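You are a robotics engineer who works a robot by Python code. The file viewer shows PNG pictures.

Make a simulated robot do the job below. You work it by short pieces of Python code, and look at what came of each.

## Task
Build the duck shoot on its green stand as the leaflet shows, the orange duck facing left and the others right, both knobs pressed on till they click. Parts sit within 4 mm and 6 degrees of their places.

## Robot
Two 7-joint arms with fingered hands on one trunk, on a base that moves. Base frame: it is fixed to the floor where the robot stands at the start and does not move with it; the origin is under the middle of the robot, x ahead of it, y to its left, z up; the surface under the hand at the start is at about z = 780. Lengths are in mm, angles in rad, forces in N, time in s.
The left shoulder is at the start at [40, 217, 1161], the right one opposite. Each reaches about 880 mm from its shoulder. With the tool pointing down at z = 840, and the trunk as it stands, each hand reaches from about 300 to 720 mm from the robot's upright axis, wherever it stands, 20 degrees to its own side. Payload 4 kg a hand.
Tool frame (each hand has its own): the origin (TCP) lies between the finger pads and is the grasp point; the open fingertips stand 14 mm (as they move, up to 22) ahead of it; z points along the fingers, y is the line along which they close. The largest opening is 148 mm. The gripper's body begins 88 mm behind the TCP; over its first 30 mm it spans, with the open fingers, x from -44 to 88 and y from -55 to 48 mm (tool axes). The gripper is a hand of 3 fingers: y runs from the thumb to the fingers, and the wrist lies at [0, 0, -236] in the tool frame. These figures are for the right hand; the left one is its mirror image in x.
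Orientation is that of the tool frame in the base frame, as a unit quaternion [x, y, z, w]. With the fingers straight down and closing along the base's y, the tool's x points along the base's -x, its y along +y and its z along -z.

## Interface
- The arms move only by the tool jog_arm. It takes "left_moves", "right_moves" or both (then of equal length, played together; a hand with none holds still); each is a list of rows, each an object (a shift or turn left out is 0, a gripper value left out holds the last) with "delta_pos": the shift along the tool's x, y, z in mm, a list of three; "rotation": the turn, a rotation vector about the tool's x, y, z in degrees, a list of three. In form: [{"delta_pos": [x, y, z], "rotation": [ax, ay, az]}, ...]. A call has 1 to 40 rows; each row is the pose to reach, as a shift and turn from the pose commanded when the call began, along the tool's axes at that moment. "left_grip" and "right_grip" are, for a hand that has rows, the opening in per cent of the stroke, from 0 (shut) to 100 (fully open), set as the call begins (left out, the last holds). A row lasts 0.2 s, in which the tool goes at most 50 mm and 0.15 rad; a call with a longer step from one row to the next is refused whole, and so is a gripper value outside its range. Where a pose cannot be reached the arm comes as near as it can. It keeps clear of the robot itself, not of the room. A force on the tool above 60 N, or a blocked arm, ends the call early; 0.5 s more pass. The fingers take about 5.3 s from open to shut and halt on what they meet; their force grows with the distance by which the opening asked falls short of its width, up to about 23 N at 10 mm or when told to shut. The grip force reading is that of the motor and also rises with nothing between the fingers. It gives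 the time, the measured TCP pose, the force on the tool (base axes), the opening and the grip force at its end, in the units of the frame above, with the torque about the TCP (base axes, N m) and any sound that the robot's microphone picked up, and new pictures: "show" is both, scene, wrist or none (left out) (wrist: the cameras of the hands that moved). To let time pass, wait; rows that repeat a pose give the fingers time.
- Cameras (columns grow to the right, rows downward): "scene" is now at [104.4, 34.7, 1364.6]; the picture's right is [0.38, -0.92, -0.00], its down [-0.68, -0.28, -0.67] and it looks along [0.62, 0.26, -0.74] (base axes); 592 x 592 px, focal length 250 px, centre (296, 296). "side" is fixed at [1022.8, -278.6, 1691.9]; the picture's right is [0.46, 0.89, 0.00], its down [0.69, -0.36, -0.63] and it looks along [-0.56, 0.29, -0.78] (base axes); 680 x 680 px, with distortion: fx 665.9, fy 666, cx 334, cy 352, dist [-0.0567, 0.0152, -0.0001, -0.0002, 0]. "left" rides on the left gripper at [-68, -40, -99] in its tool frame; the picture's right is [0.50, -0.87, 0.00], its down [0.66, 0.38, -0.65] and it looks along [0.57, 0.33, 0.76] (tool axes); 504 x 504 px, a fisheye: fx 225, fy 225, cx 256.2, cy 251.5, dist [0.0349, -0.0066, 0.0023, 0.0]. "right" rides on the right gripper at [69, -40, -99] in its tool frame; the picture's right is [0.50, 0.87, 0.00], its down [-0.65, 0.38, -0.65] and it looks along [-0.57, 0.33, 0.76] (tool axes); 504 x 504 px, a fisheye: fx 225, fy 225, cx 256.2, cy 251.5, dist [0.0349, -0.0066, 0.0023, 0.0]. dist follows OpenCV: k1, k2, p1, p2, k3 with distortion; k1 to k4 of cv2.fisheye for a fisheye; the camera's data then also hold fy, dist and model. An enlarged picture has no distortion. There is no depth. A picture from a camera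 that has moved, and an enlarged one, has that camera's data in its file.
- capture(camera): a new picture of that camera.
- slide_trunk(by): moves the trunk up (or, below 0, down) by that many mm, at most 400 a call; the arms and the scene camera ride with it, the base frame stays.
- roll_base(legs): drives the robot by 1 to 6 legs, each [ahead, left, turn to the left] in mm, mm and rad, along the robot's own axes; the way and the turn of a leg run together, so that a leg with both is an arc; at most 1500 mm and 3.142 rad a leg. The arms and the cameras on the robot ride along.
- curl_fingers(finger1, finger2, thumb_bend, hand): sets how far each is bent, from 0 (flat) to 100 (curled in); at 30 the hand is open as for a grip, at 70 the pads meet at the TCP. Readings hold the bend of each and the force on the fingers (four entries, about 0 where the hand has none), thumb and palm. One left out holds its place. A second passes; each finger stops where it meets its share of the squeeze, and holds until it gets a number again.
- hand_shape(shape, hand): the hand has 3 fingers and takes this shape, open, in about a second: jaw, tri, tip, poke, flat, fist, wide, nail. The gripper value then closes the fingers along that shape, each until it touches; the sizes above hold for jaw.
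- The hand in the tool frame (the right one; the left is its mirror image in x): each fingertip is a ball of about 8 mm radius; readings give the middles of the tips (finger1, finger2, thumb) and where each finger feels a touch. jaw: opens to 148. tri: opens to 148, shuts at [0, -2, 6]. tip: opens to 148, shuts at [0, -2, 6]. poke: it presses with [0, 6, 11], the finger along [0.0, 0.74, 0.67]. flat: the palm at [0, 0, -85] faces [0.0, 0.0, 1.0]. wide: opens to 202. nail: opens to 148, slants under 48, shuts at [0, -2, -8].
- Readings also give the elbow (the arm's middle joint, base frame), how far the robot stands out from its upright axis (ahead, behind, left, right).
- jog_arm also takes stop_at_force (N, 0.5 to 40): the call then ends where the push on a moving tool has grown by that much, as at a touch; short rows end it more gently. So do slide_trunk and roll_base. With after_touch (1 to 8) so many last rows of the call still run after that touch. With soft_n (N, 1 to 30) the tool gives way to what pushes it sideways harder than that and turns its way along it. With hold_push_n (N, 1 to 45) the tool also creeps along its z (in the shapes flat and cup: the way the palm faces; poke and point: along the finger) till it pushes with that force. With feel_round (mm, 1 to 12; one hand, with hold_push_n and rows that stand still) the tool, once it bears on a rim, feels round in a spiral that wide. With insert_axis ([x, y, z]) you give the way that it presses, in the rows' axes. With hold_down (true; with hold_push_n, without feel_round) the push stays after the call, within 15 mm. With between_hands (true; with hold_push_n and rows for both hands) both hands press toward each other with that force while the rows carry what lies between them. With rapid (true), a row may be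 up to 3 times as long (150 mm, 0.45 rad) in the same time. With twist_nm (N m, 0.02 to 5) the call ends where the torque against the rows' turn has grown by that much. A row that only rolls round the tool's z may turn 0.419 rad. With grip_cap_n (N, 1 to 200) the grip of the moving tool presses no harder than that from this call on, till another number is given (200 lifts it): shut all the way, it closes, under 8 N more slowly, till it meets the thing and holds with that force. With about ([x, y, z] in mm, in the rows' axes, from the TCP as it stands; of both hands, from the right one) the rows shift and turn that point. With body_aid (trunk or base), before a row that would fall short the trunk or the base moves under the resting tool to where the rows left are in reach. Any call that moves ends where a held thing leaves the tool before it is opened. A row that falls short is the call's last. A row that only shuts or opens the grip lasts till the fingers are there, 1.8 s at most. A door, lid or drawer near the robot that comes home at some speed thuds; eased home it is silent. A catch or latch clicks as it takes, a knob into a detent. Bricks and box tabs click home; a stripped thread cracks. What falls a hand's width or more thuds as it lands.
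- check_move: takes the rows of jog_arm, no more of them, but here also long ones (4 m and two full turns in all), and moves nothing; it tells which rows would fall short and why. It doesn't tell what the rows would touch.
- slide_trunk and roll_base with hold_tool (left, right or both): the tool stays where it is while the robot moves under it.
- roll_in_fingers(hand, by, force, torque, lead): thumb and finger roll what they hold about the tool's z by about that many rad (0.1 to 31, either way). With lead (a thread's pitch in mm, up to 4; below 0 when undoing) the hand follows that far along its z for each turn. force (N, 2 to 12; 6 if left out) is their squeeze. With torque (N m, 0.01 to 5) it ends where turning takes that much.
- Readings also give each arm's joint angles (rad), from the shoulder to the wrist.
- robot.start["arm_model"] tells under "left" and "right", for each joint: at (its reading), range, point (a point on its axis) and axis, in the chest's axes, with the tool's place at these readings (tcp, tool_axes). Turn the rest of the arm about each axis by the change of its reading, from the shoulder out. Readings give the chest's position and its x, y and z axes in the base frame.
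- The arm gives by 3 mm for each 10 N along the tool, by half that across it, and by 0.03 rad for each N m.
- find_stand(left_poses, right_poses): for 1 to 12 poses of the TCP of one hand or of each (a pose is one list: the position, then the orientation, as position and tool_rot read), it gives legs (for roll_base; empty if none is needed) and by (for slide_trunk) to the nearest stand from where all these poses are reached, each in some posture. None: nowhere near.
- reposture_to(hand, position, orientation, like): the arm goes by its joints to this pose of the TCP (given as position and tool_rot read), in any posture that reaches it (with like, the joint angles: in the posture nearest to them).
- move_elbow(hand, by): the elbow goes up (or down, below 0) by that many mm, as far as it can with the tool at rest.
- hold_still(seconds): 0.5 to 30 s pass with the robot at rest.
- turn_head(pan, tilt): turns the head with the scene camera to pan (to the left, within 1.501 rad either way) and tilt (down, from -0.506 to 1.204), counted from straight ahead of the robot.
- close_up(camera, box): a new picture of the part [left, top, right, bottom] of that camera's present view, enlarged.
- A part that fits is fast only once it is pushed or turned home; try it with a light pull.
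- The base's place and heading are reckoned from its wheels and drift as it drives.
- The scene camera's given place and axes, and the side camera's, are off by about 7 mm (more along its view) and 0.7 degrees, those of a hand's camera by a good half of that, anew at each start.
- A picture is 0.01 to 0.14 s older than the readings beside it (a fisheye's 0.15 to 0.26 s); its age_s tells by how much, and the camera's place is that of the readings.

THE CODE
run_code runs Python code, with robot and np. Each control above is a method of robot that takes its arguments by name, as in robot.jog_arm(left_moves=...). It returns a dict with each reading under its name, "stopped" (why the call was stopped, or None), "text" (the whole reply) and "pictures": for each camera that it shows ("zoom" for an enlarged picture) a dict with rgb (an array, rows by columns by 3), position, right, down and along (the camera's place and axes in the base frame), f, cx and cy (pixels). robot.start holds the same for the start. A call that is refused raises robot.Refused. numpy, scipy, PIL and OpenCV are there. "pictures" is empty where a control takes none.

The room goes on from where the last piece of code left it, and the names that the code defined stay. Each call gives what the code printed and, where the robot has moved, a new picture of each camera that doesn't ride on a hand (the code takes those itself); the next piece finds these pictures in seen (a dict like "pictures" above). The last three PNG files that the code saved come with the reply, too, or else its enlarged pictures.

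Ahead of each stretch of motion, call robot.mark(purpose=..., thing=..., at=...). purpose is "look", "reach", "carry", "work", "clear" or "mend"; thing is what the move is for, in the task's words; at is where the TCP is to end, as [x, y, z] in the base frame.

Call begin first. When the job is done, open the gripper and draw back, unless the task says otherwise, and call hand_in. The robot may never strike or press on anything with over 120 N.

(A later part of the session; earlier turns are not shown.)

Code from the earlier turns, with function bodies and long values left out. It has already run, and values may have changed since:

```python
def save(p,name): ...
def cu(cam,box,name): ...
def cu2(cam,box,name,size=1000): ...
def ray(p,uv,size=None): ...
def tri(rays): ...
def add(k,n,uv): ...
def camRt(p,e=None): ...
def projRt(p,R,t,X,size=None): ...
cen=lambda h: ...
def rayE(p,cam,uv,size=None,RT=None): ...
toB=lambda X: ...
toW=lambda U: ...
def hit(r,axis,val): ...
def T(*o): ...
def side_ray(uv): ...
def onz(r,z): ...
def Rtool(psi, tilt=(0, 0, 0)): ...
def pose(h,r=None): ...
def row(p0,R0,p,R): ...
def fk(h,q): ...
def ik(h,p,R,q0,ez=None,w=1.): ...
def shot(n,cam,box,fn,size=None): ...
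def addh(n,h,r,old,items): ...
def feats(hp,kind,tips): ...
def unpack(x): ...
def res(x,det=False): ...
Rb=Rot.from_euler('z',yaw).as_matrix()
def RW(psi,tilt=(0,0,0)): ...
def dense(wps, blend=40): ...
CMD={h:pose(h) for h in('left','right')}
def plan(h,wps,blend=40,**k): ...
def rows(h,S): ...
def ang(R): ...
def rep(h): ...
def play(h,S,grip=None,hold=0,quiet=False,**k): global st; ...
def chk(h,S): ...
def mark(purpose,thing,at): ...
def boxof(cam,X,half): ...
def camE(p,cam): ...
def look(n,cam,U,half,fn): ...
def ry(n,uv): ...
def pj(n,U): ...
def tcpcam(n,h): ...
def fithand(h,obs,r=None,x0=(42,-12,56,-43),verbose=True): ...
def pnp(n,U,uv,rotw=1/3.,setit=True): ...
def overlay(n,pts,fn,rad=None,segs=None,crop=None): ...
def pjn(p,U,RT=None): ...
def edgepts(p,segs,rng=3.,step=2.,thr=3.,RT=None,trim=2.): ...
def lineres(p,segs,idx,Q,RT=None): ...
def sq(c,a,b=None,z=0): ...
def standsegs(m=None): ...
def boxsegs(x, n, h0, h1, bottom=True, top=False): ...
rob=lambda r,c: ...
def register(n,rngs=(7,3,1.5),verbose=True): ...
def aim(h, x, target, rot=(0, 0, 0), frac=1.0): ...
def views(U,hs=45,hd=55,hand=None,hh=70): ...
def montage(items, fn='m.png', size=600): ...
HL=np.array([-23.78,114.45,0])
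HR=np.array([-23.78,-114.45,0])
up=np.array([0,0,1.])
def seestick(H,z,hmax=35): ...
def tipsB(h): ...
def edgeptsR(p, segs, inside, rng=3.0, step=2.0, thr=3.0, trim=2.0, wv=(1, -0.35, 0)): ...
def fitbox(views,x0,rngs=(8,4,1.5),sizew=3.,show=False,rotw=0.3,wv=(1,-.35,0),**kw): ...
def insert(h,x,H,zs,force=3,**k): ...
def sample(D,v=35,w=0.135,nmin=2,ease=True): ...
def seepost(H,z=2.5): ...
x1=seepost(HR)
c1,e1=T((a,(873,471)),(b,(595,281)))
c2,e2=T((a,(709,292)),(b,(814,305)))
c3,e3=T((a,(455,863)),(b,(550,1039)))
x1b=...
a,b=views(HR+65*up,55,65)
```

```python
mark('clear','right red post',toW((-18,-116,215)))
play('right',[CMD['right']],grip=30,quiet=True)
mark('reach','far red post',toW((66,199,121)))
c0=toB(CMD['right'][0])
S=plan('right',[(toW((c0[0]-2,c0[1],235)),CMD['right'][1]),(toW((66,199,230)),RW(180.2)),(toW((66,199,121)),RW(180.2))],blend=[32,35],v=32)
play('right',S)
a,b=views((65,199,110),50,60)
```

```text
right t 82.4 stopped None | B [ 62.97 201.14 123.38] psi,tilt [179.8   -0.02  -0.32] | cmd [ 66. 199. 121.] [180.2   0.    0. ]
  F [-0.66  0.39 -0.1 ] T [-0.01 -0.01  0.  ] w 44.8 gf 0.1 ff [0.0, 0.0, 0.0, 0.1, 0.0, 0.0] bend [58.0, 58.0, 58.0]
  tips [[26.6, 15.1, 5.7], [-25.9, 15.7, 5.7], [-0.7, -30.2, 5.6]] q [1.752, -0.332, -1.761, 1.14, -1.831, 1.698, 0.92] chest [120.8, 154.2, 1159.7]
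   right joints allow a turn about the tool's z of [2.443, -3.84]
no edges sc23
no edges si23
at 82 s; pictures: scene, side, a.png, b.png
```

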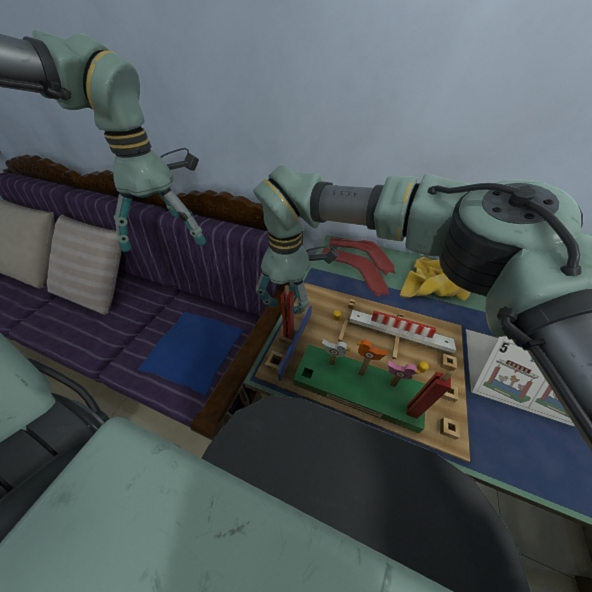

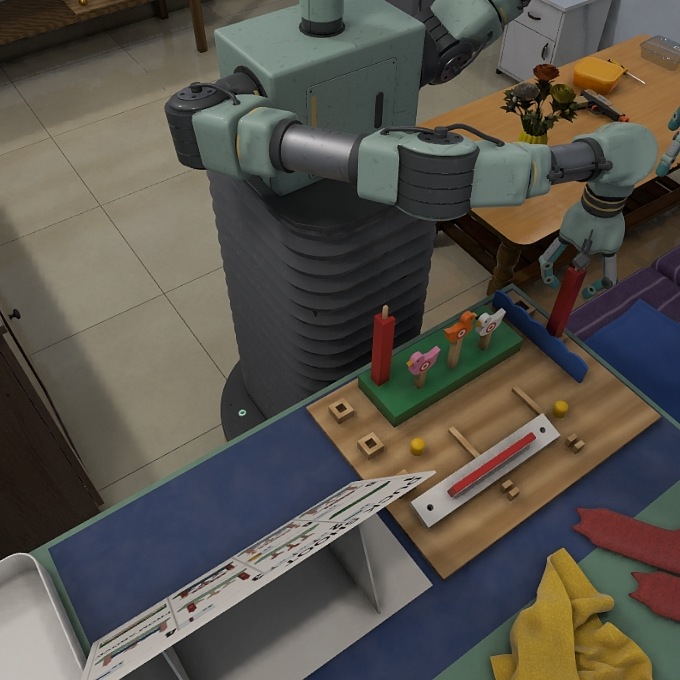

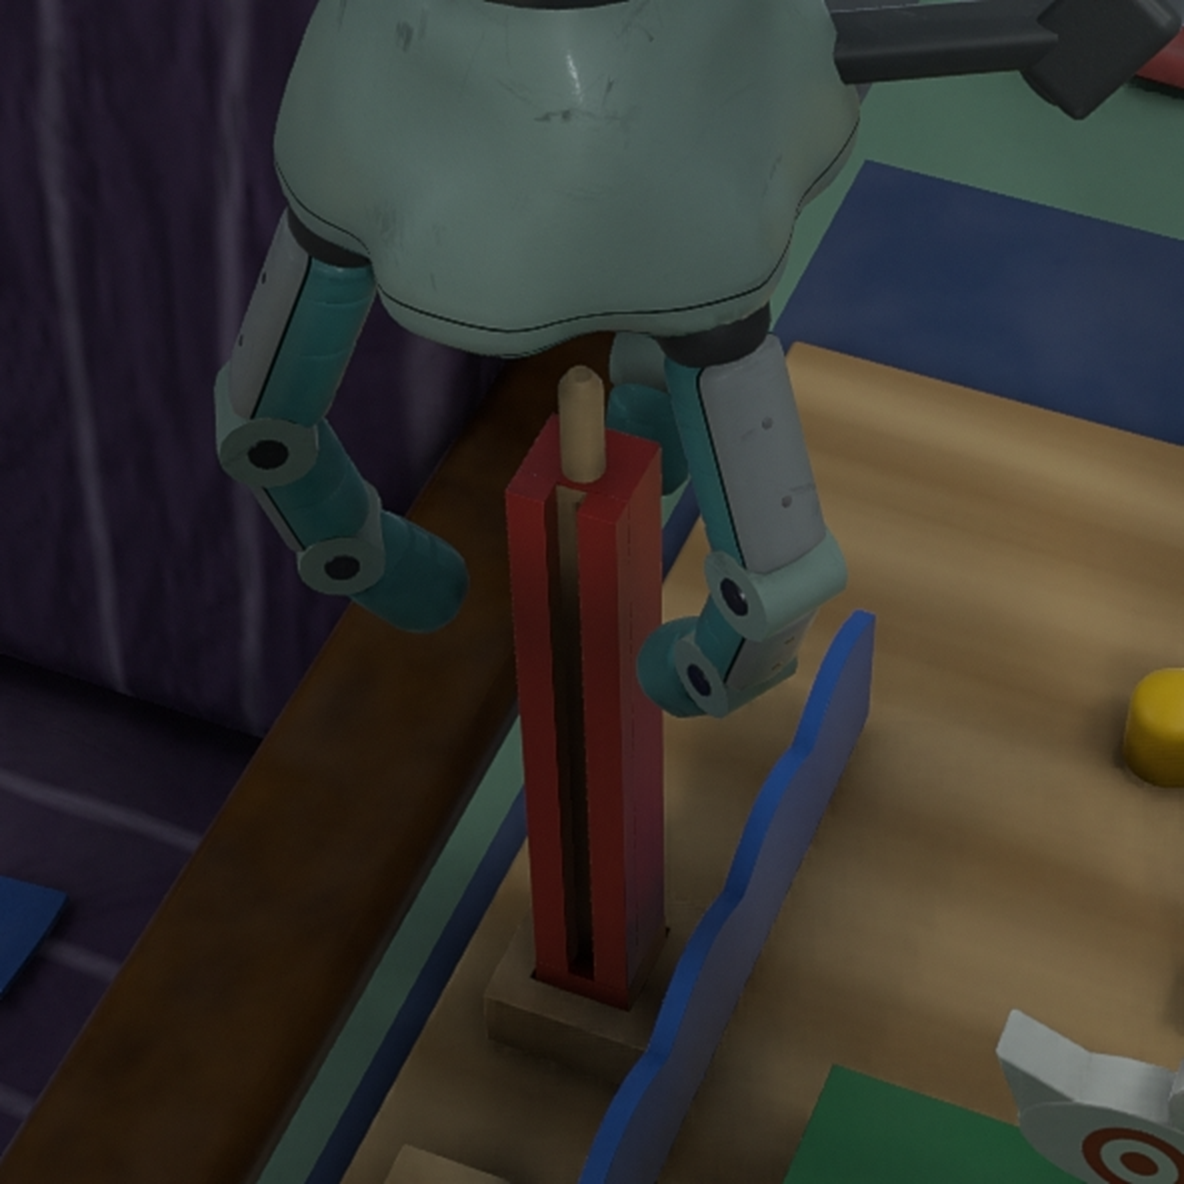

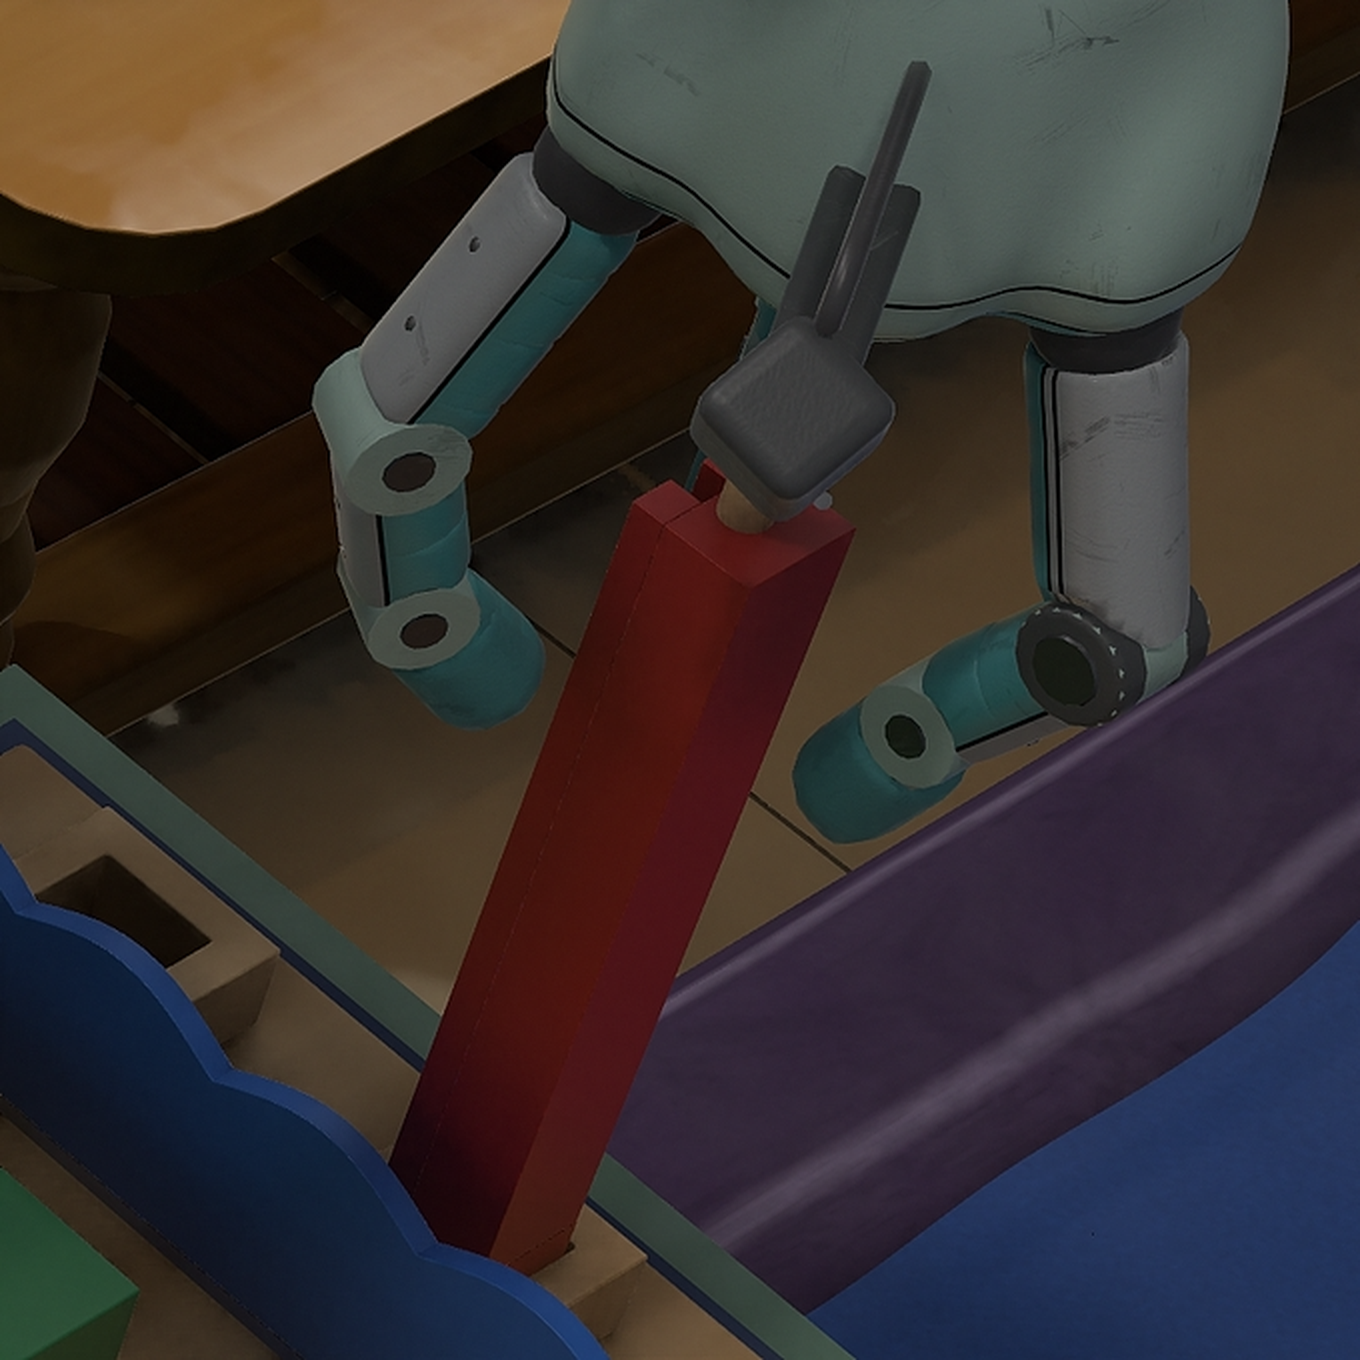

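```python
x=fithand('right',[(a,'m',1,(268,454)),(a,'d',1,(342,568)),(a,'m',0,(734,595)),(a,'d',0,(699,681)),(b,'m',0,(409,471)),(b,'d',0,(424,630))],x0=(44.7,-11.5,55.3,-43.5))
assert np.abs(x[:3]).max()<3
CMD['right']=(pose('right')[0]+Rb@x[:3],CMD['right'][1])
T1=(toW((66,199,toB(CMD['right'][0])[2])),CMD['right'][1])
play('right',[T1]*7,grip=0)
a,b=views((65,199,90),50,60); montage([(n,(65,199,80),500,None) for n in(a,b)])
```

```text
offset [ 1.78 -1.57 -2.15] true TCP [ 64.75 199.57 121.23] par [ 45.52 -11.35  55.66 -43.71] res [-0.6  1.9 -0.5  1.7  1.5  1.1  2.  -1.2  1.9 -1.5  0.9  0. ]
right t 84.3 stopped None | B [ 65.41 199.01 122.18] psi,tilt [179.8   -0.01  -0.16] | cmd [ 66.   199.   121.23] [180.2   0.    0. ]
  F [-0.34 -0.26 -0.1 ] T [0.02 0.03 0.02] w 18.5 gf 23.1 ff [22.3, 22.5, 0.0, 0.0, 9.2, 0.0] bend [66.0, 68.0, 67.0]
  tips [[15.3, 4.0, 5.1], [-14.8, 2.4, 3.7], [0.2, -7.1, 1.1]] q [1.752, -0.328, -1.763, 1.138, -1.831, 1.696, 0.916] chest [120.8, 154.3, 1159.7]
   left_mean force [0.06, 0.15, -0.12]
   right_mean force [-0.15, 0.24, 0.15]
   right_touch [[11.4, 3.8, 5.0], [-11.0, 2.4, 3.7], [0.0, -1.8, 1.0]]
   right joints allow a turn about the tool's z of [2.443, -3.84]
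no edges sc24
no edges si24
at 84 s; pictures: scene, side, m.png
```

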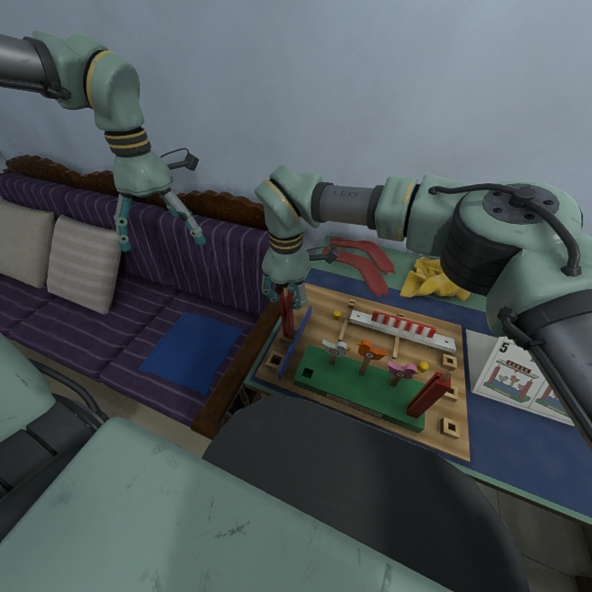

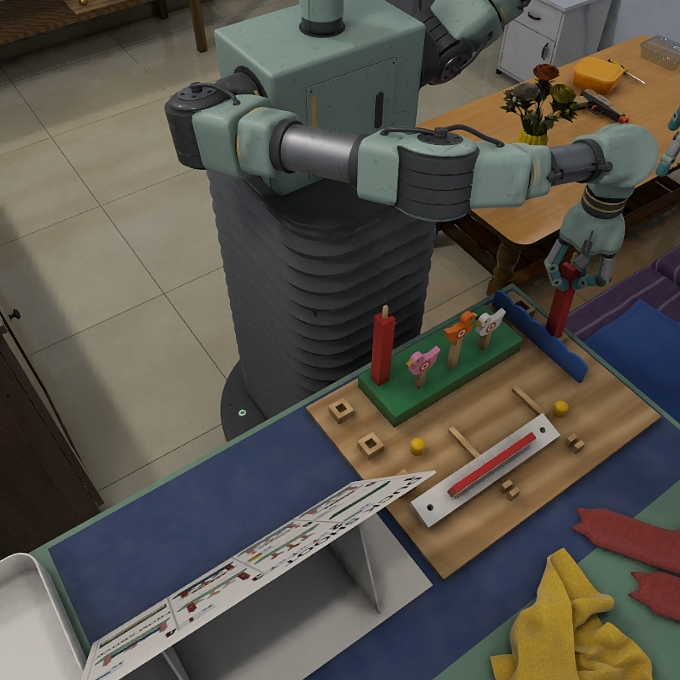

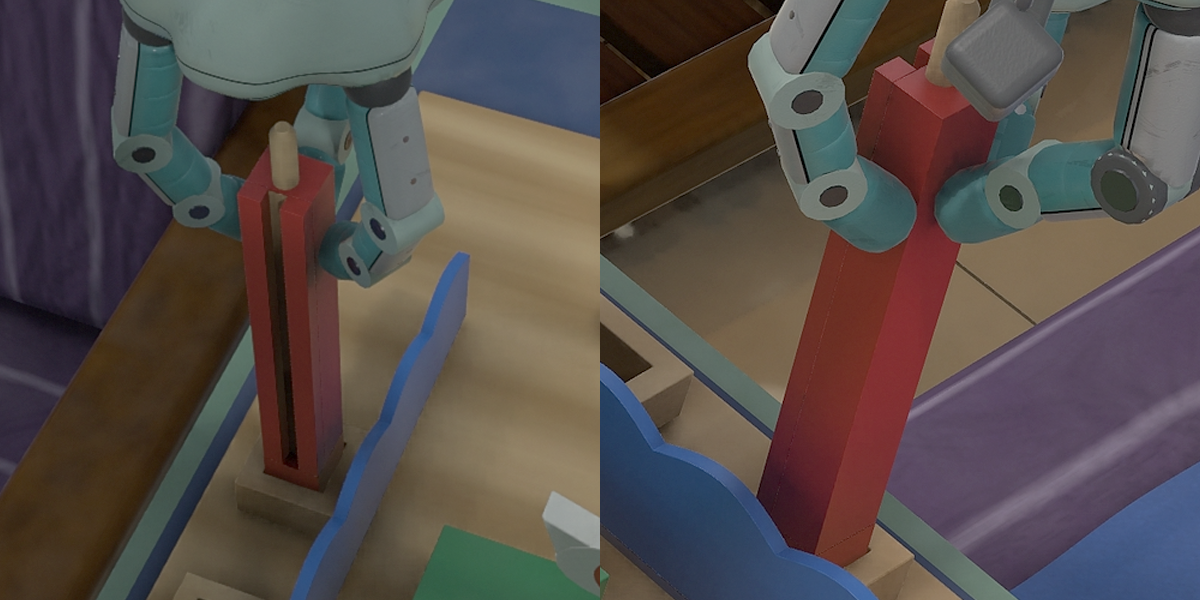

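```python
mark('carry','far red post',toW((-23.8,123,124)))
R1=CMD['right'][1]
S=plan('right',[(toW((65.5,199,141)),R1)],v=7,ease=False)
S+=sample(dense([S[-1],(toW((65,200,200)),R1),(toW((0,165,200)),RW(235,(-1.5,1,0))),(toW((-23.8,123,195)),RW(270.4,(-2.3,0,0))),(toW((-23.8,123,158)),RW(270.4,(-2.3,0,0)))],blend=[20,25,14]),v=22)
play('right',S)
a,b=views(HL+85*up,55,70)
```

```text
right t 88.8 stopped None | B [-24.72 123.31 159.48] psi,tilt [270.26  -2.07  -0.1 ] | cmd [-23.8 123.  158. ] [270.4  -2.3  -0. ]
  F [-0.25 -0.37 -1.  ] T [-0.03  0.02 -0.01] w 16.7 gf 22.5 ff [27.1, 27.2, 0.0, 0.1, 0.7, 0.0] bend [66.0, 67.0, 67.0]
  tips [[15.8, 6.1, 5.0], [-14.7, 3.2, 5.0], [-0.1, -7.5, 2.0]] q [1.895, -0.127, -1.712, 1.723, -1.772, 1.658, -0.281] chest [120.7, 154.0, 1159.4]
   right_touch [[11.7, 6.1, 4.7], [-9.7, 3.2, 5.5], [0.5, -0.8, 3.1]]
   right joints allow a turn about the tool's z of [3.84, -2.618]
reg sc25 [-0.24 -0.17  0.42 -0.39 -0.13  0.53] n 78 med 0.14
reg si25 [ 0.18  0.06 -0.06  0.   -0.08 -0.06] n 12 med 0.15
at 89 s; pictures: scene, side, a.png, b.png
```

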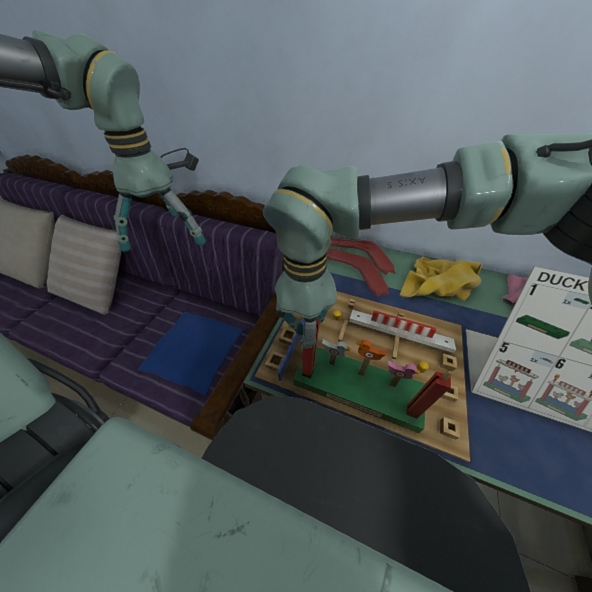

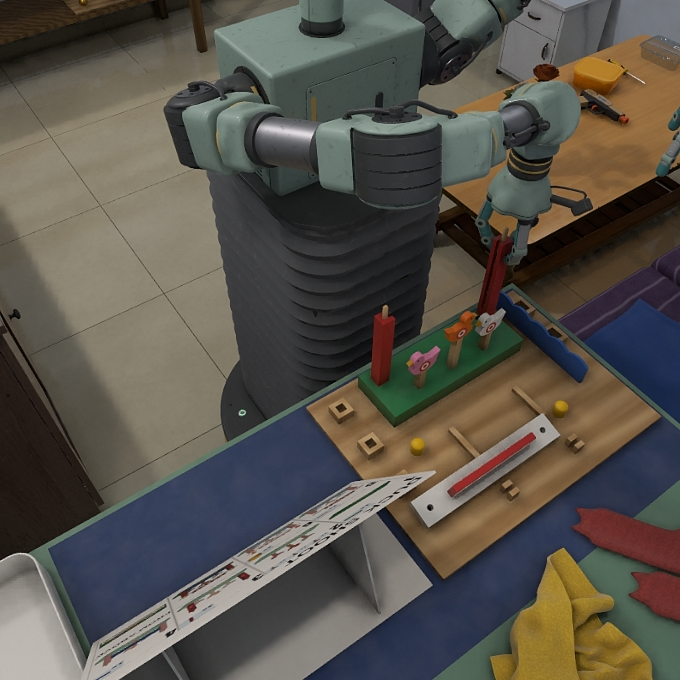

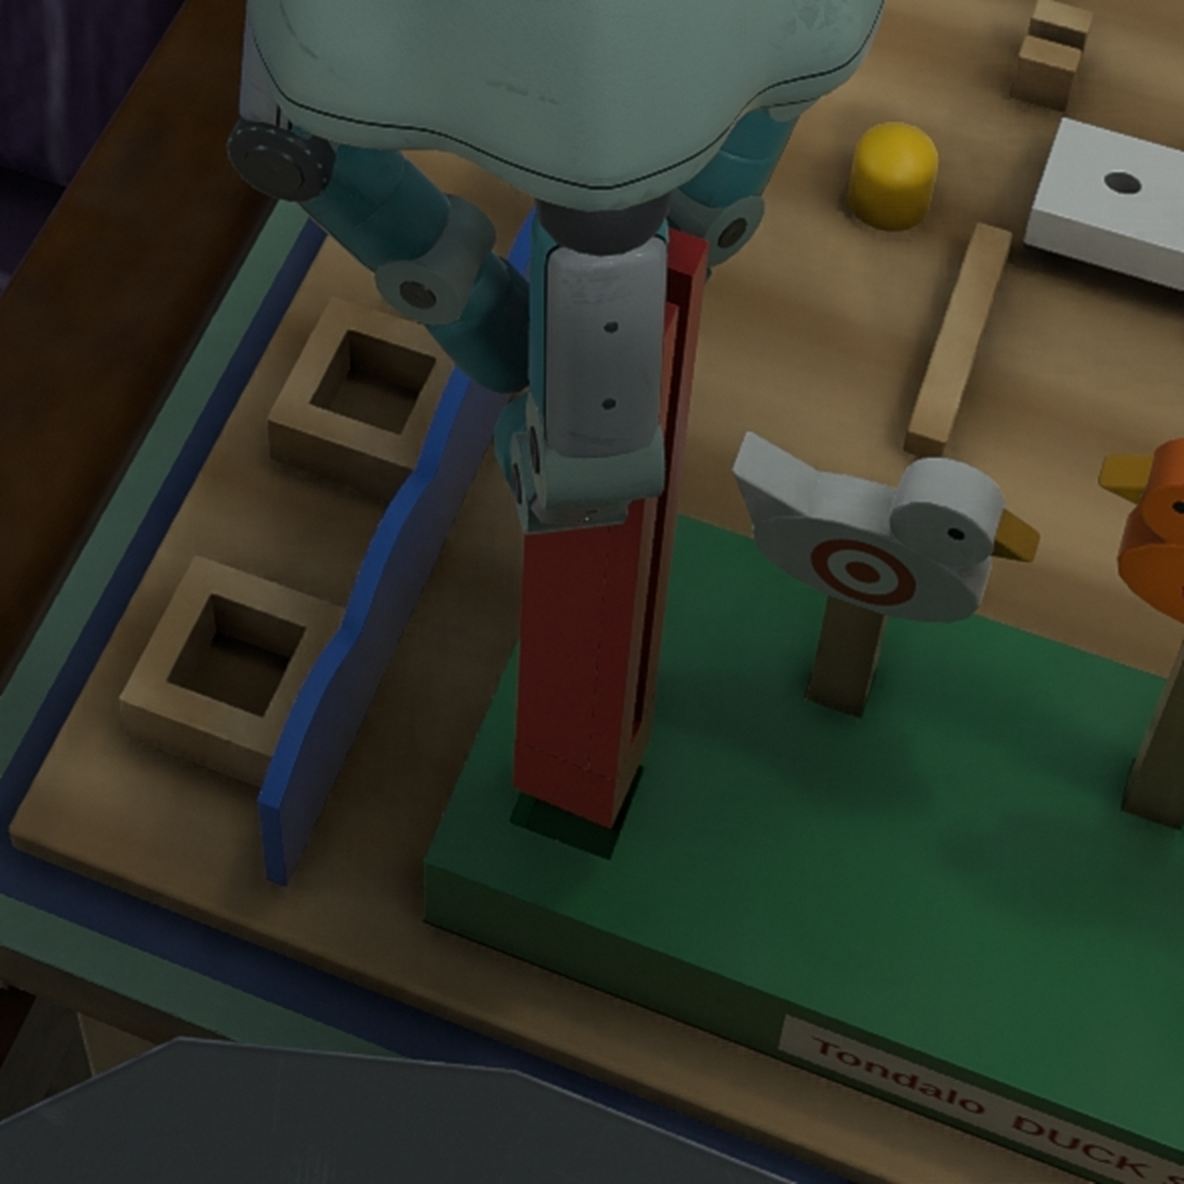

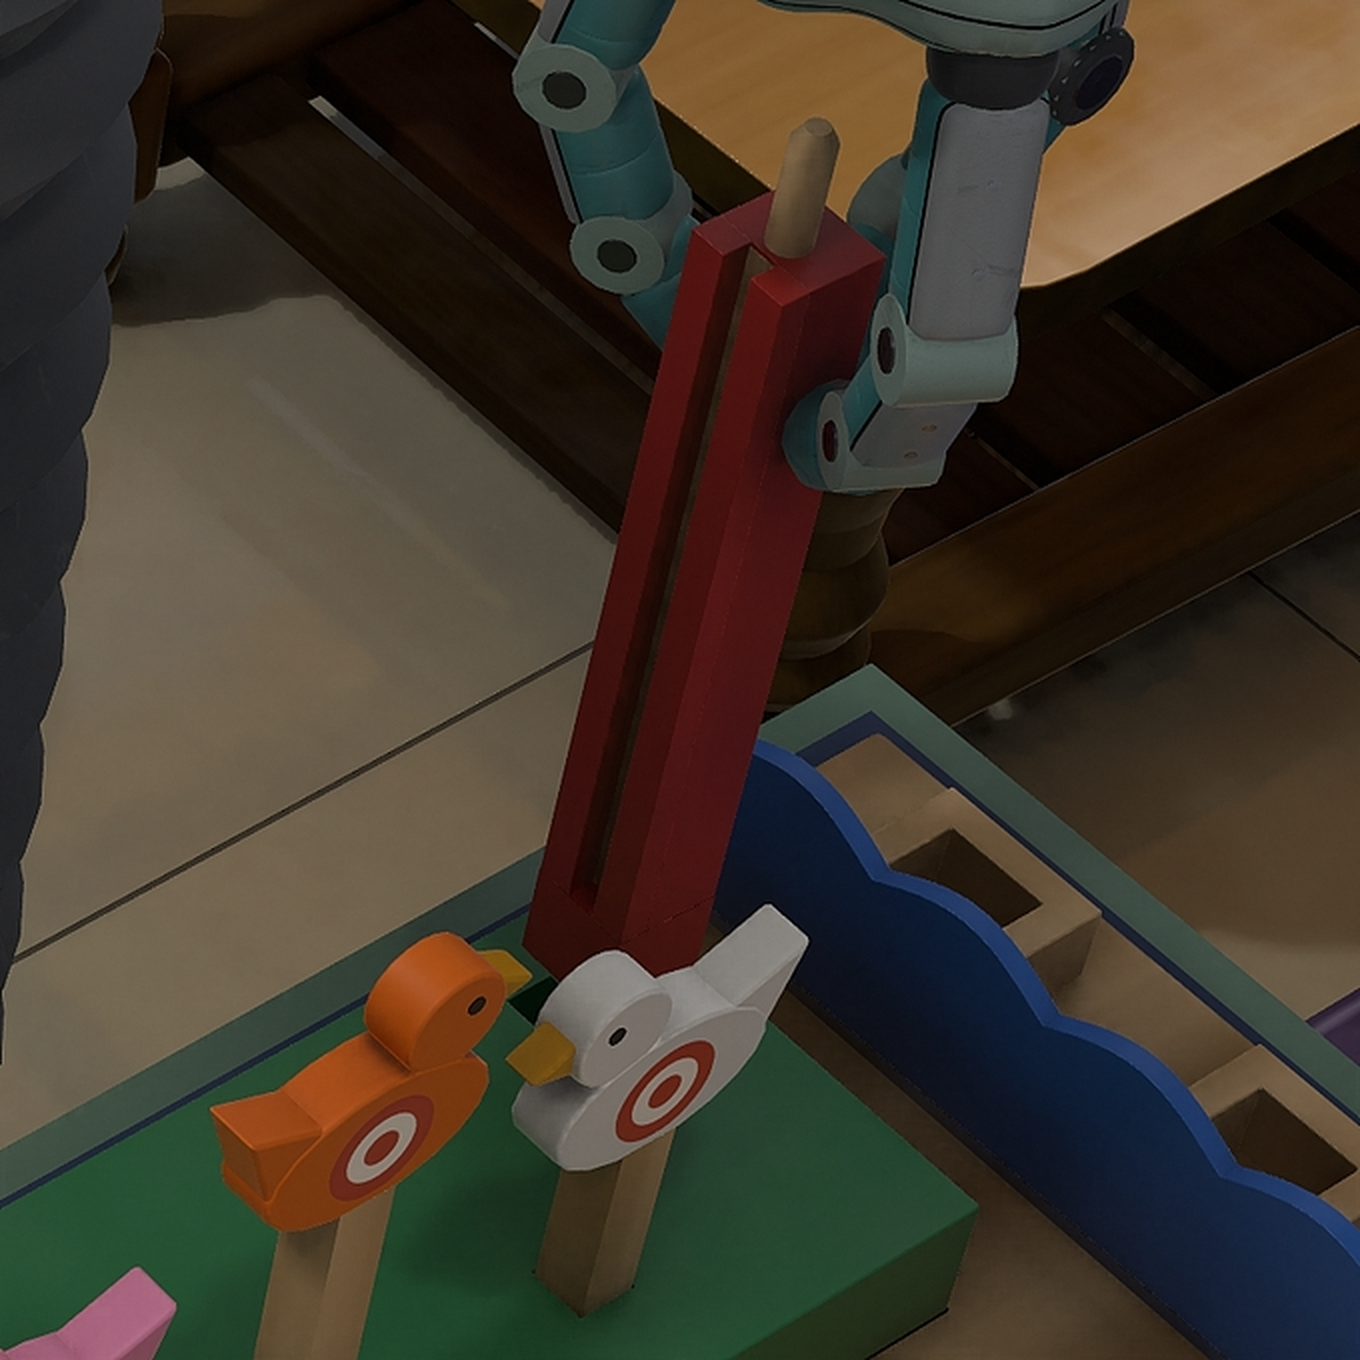

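```python
c,e=T((a,(611,825)),(b,(523,943))); c2,e2=T((a,(708,243)),(b,(781,306))); print(c,e,c2,e2)
x2=fitbox({a:(0,171.2),b:(0,171.2)},np.r_[c+[11,11,0],0,0,0,21.8,21.8],wv=(1,-.8,0),sizew=3,rotw=1,top=True,rngs=(10,5,2.5,1.5))
montage([(n,HL+85*up,550,boxsegs(x2,n,0,171.2,top=True)[0]) for n in(a,b)],'m0.png',size=700)
assert np.abs(x2[3:6]).max()<4 and np.abs(x2[:2]-HL[:2]).max()<5 and np.linalg.norm(x2[:3]-c-[11,11,0])<1.5
play('right',plan('right',[aim('right',x2,HL+7*up),aim('right',x2,HL+2.5*up)],v=4,blend=3))
a,b,r=views(HL+80*up,50,65,'right',80)
x2=fitbox({a:(0,171.2),b:(0,171.2)},np.r_[HL+2.5*up,0,0,0,21.8,21.8],wv=(1,-.8,0),sizew=3,rotw=1,top=True,rngs=(8,4,2.5,1.5))
montage([(n,HL+15*up,220,boxsegs(x2,n,0,171.2,top=True)[0]+standsegs()[12:16]) for n in(a,b,r)],'m.png')
```

```text
[-34.76 103.59  15.63] [0.05 0.05] [-13.02 102.05 185.88] [0.06 0.06]
box [-23.65 113.96  14.9    0.2    0.15  -1.96  21.92  21.81] n [163, 180] med 0.19 sd [0.03 0.03 0.04 0.02 0.02 0.16 0.05 0.05]
right t 90.2 stopped None | B [-24.75 124.63 146.18] psi,tilt [271.99  -2.54  -0.22] | cmd [-24.63 123.96 145.56] [272.35  -2.5   -0.23]
  F [0.23 0.98 0.1 ] T [-0.01  0.01  0.01] w 16.7 gf 23.2 ff [27.2, 27.3, 0.1, 0.0, 0.7, 0.0] bend [66.0, 67.0, 67.0]
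  tips [[15.8, 6.1, 5.0], [-14.7, 3.2, 5.0], [-0.1, -7.5, 2.0]] q [1.876, -0.14, -1.733, 1.719, -1.785, 1.642, -0.302] chest [120.7, 153.9, 1159.4]
   right_touch [[12.4, 5.7, 5.1], [-10.1, 2.8, 4.5], [0.0, -1.2, 2.8]]
   right joints allow a turn about the tool's z of [3.84, -2.618]
reg sc26 [-0.22 -0.23  0.25 -0.22 -0.07  0.16] n 47 med 0.15
reg si26 [-0.    0.01  0.01  0.01  0.   -0.  ] n 2 med 0.03
reg ri26 [-0.93 -1.15  0.1  -0.66  0.55  0.04] n 8 med 0.09
box [-23.51 113.6    2.06  -0.26   0.15  -0.65  21.92  21.73] n [177, 167] med 0.15 sd [0.03 0.03 0.04 0.02 0.02 0.15 0.04 0.04]
at 90 s; pictures: scene, side, m0.png, m.png
```

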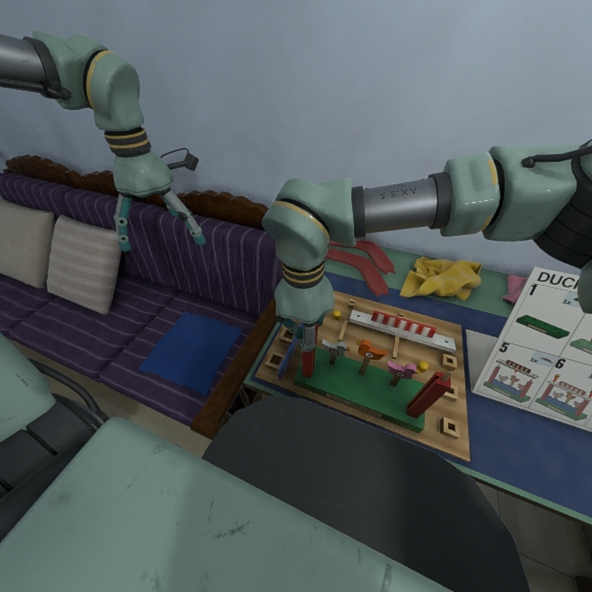

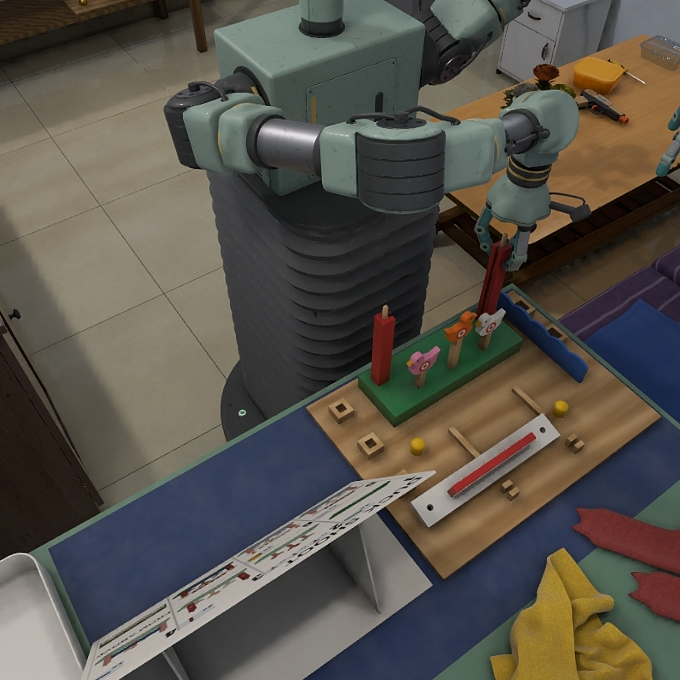

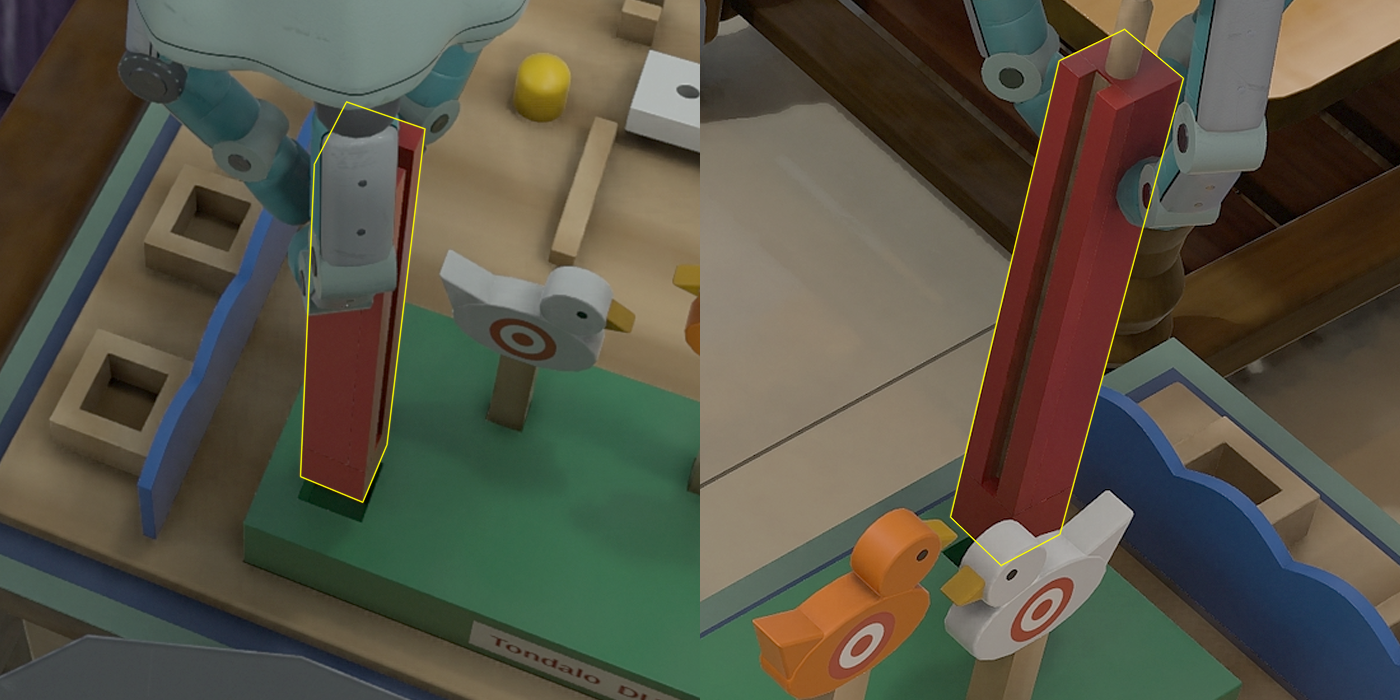

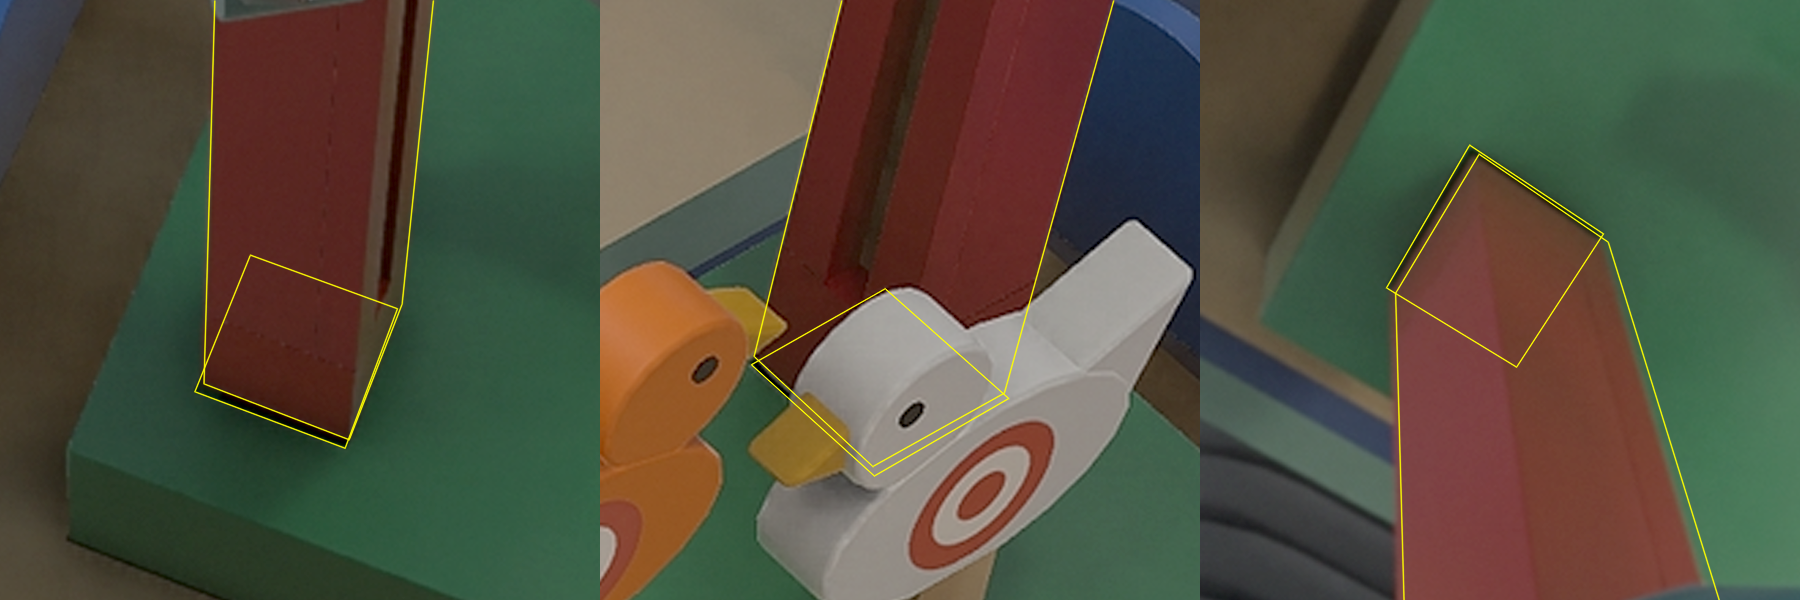

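```python
insert('right',x2,HL,[1.9,1.4,.8,0,-1,-3,-6,-9,-12,-15,-18,-20,-22,-23,-24,-25,-26])
a,b=views(HL+65*up,55,65); montage([(n,HL+65*up,500,None) for n in(a,b)])
```

```text
right t 93.8 stopped stopped in row 16 (right hand): the force on the tool changed by as much as was asked; the commanded pose now lies on the row's line, as far along as the tool got | B [-25.24 125.5  122.88] psi,tilt [272.11  -2.64  -0.11] | cmd [-24.9  124.81 122.26] [272.35  -2.5   -0.23]
  F [-0.41 -0.85  0.8 ] T [-0.03  0.    0.02] w 18.2 gf 23.0 ff [23.2, 23.3, 0.0, 0.0, 8.7, 0.0] bend [66.0, 68.0, 67.0]
  tips [[15.6, 5.0, 4.1], [-14.6, 2.3, 4.5], [0.9, -7.0, 1.5]] q [1.836, -0.152, -1.766, 1.724, -1.815, 1.611, -0.272] chest [120.6, 153.8, 1159.4]
   right_touch [[12.0, 3.7, 4.1], [-9.8, 1.9, 4.5], [-0.4, -2.1, 2.5]]
   right joints allow a turn about the tool's z of [3.84, -2.618]
   stopped in row 16 (right hand) the force on the tool changed by as much as was asked; the commanded pose now lies on the row's line, as far along as the tool got
bottom about -21.236231070716144
reg sc27 [ 0.06 -0.45  0.07 -0.26 -0.06 -0.13] n 31 med 0.14
reg si27 [ 0.    0.04  0.03  0.02  0.01 -0.01] n 2 med 0.08
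at 94 s; pictures: scene, side, m.png
```

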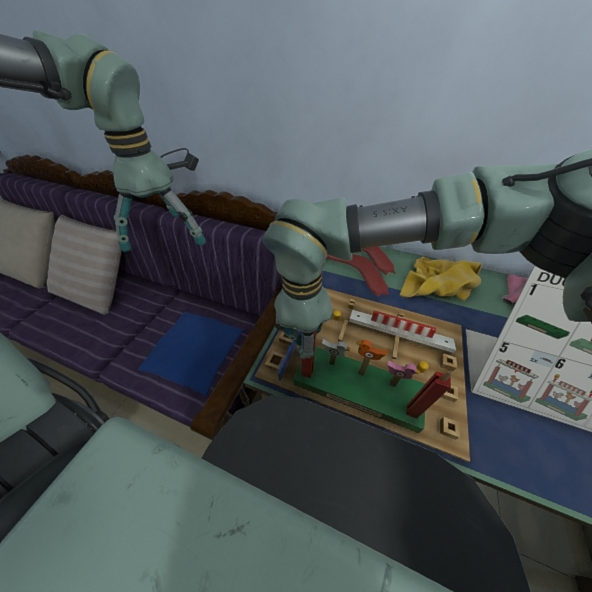

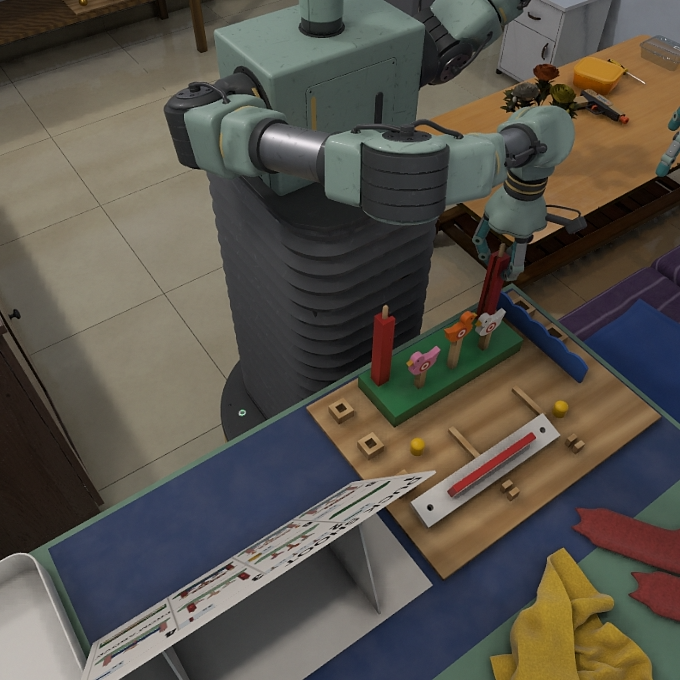

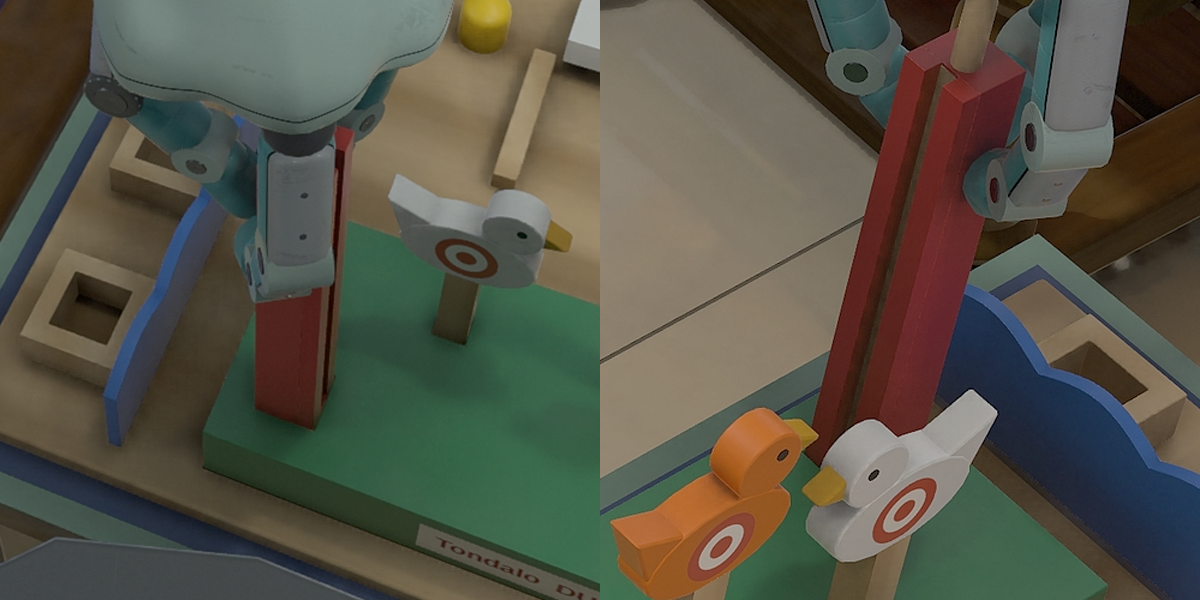

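```python
print('wave',T(('s2_l',(271,972)),('d_left',(374,564)),('l_po',(783,841))),T(('s2_l',(588,301)),('d_left',(1101,1182)),('l_po',(310,171))))
print('groove',[hit(ry('s2_l',uv),2,144.7) for uv in[(167,484),(198,494),(208,473),(181,464)]],[hit(ry('d_left',uv),2,144.7) for uv in[(957,378),(979,396),(983,366)]])
mark('clear','left red post',toW((-24,122,215)))
play('right',[CMD['right']],grip=27,quiet=True)
mark('reach','blue wave',toW((53,169,11)))
c0=toB(CMD['right'][0])
S=plan('right',[(toW((c0[0],c0[1]-3,222)),CMD['right'][1]),(toW((55,167,215)),RW(270.3)),(toW((53.5,166.5,42)),RW(270.3))],blend=[22,32],v=28)
c=chk('right',S+[(toW((53,169,11)),RW(270.3))]); print(c); assert c.startswith('every')
play('right',S)
a,b,r=views((53,170,45),50,65,'right',90)
```

```text
wave (array([-55.65, 173.34,  12.58]), array([0.18, 0.48, 0.49])) (array([161.23, 174.33,  11.72]), array([0.2 , 0.12, 0.27]))
groove [array([-25.62, 201.78, 144.7 ]), array([-25.56, 195.  , 144.7 ]), array([-20.17, 195.4 , 144.7 ]), array([-20.14, 201.38, 144.7 ])] [array([ 53.87, 195.24, 144.7 ]), array([ 59.94, 194.96, 144.7 ]), array([ 54.43, 202.08, 144.7 ])]
every row is in reach
right fingertips at the last pose, as now bent (base frame): [[549.0, 366.0, 827.0], [501.0, 359.0, 827.0], [519.0, 404.0, 828.0]]
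right t 98.9 stopped None | B [ 52.33 166.72  42.18] psi,tilt [270.26   0.     0.  ] | cmd [ 53.5 166.5  42. ] [270.3   0.    0. ]
  F [ 0.11 -0.72  0.1 ] T [-0.   -0.01 -0.01] w 41.4 gf 0.2 ff [0.0, 0.1, 0.0, 0.1, 0.0, 0.1] bend [59.0, 59.0, 58.0]
  tips [[24.2, 13.4, 6.7], [-23.9, 13.5, 5.6], [0.1, -28.4, 4.8]] q [1.662, -0.255, -1.897, 1.314, -1.827, 1.492, -0.483] chest [120.8, 154.1, 1159.4]
   right joints allow a turn about the tool's z of [3.84, -2.443]
reg sc28 [ 0.08 -0.49  0.07 -0.26 -0.06 -0.18] n 15 med 0.18
reg si28 [0. 0. 0. 0. 0. 0.] n 0 med 0.0
reg ri28 [0. 0. 0. 0. 0. 0.] n 0 med 0.0
at 99 s; pictures: scene, side, a.png, b.png, c.png
```

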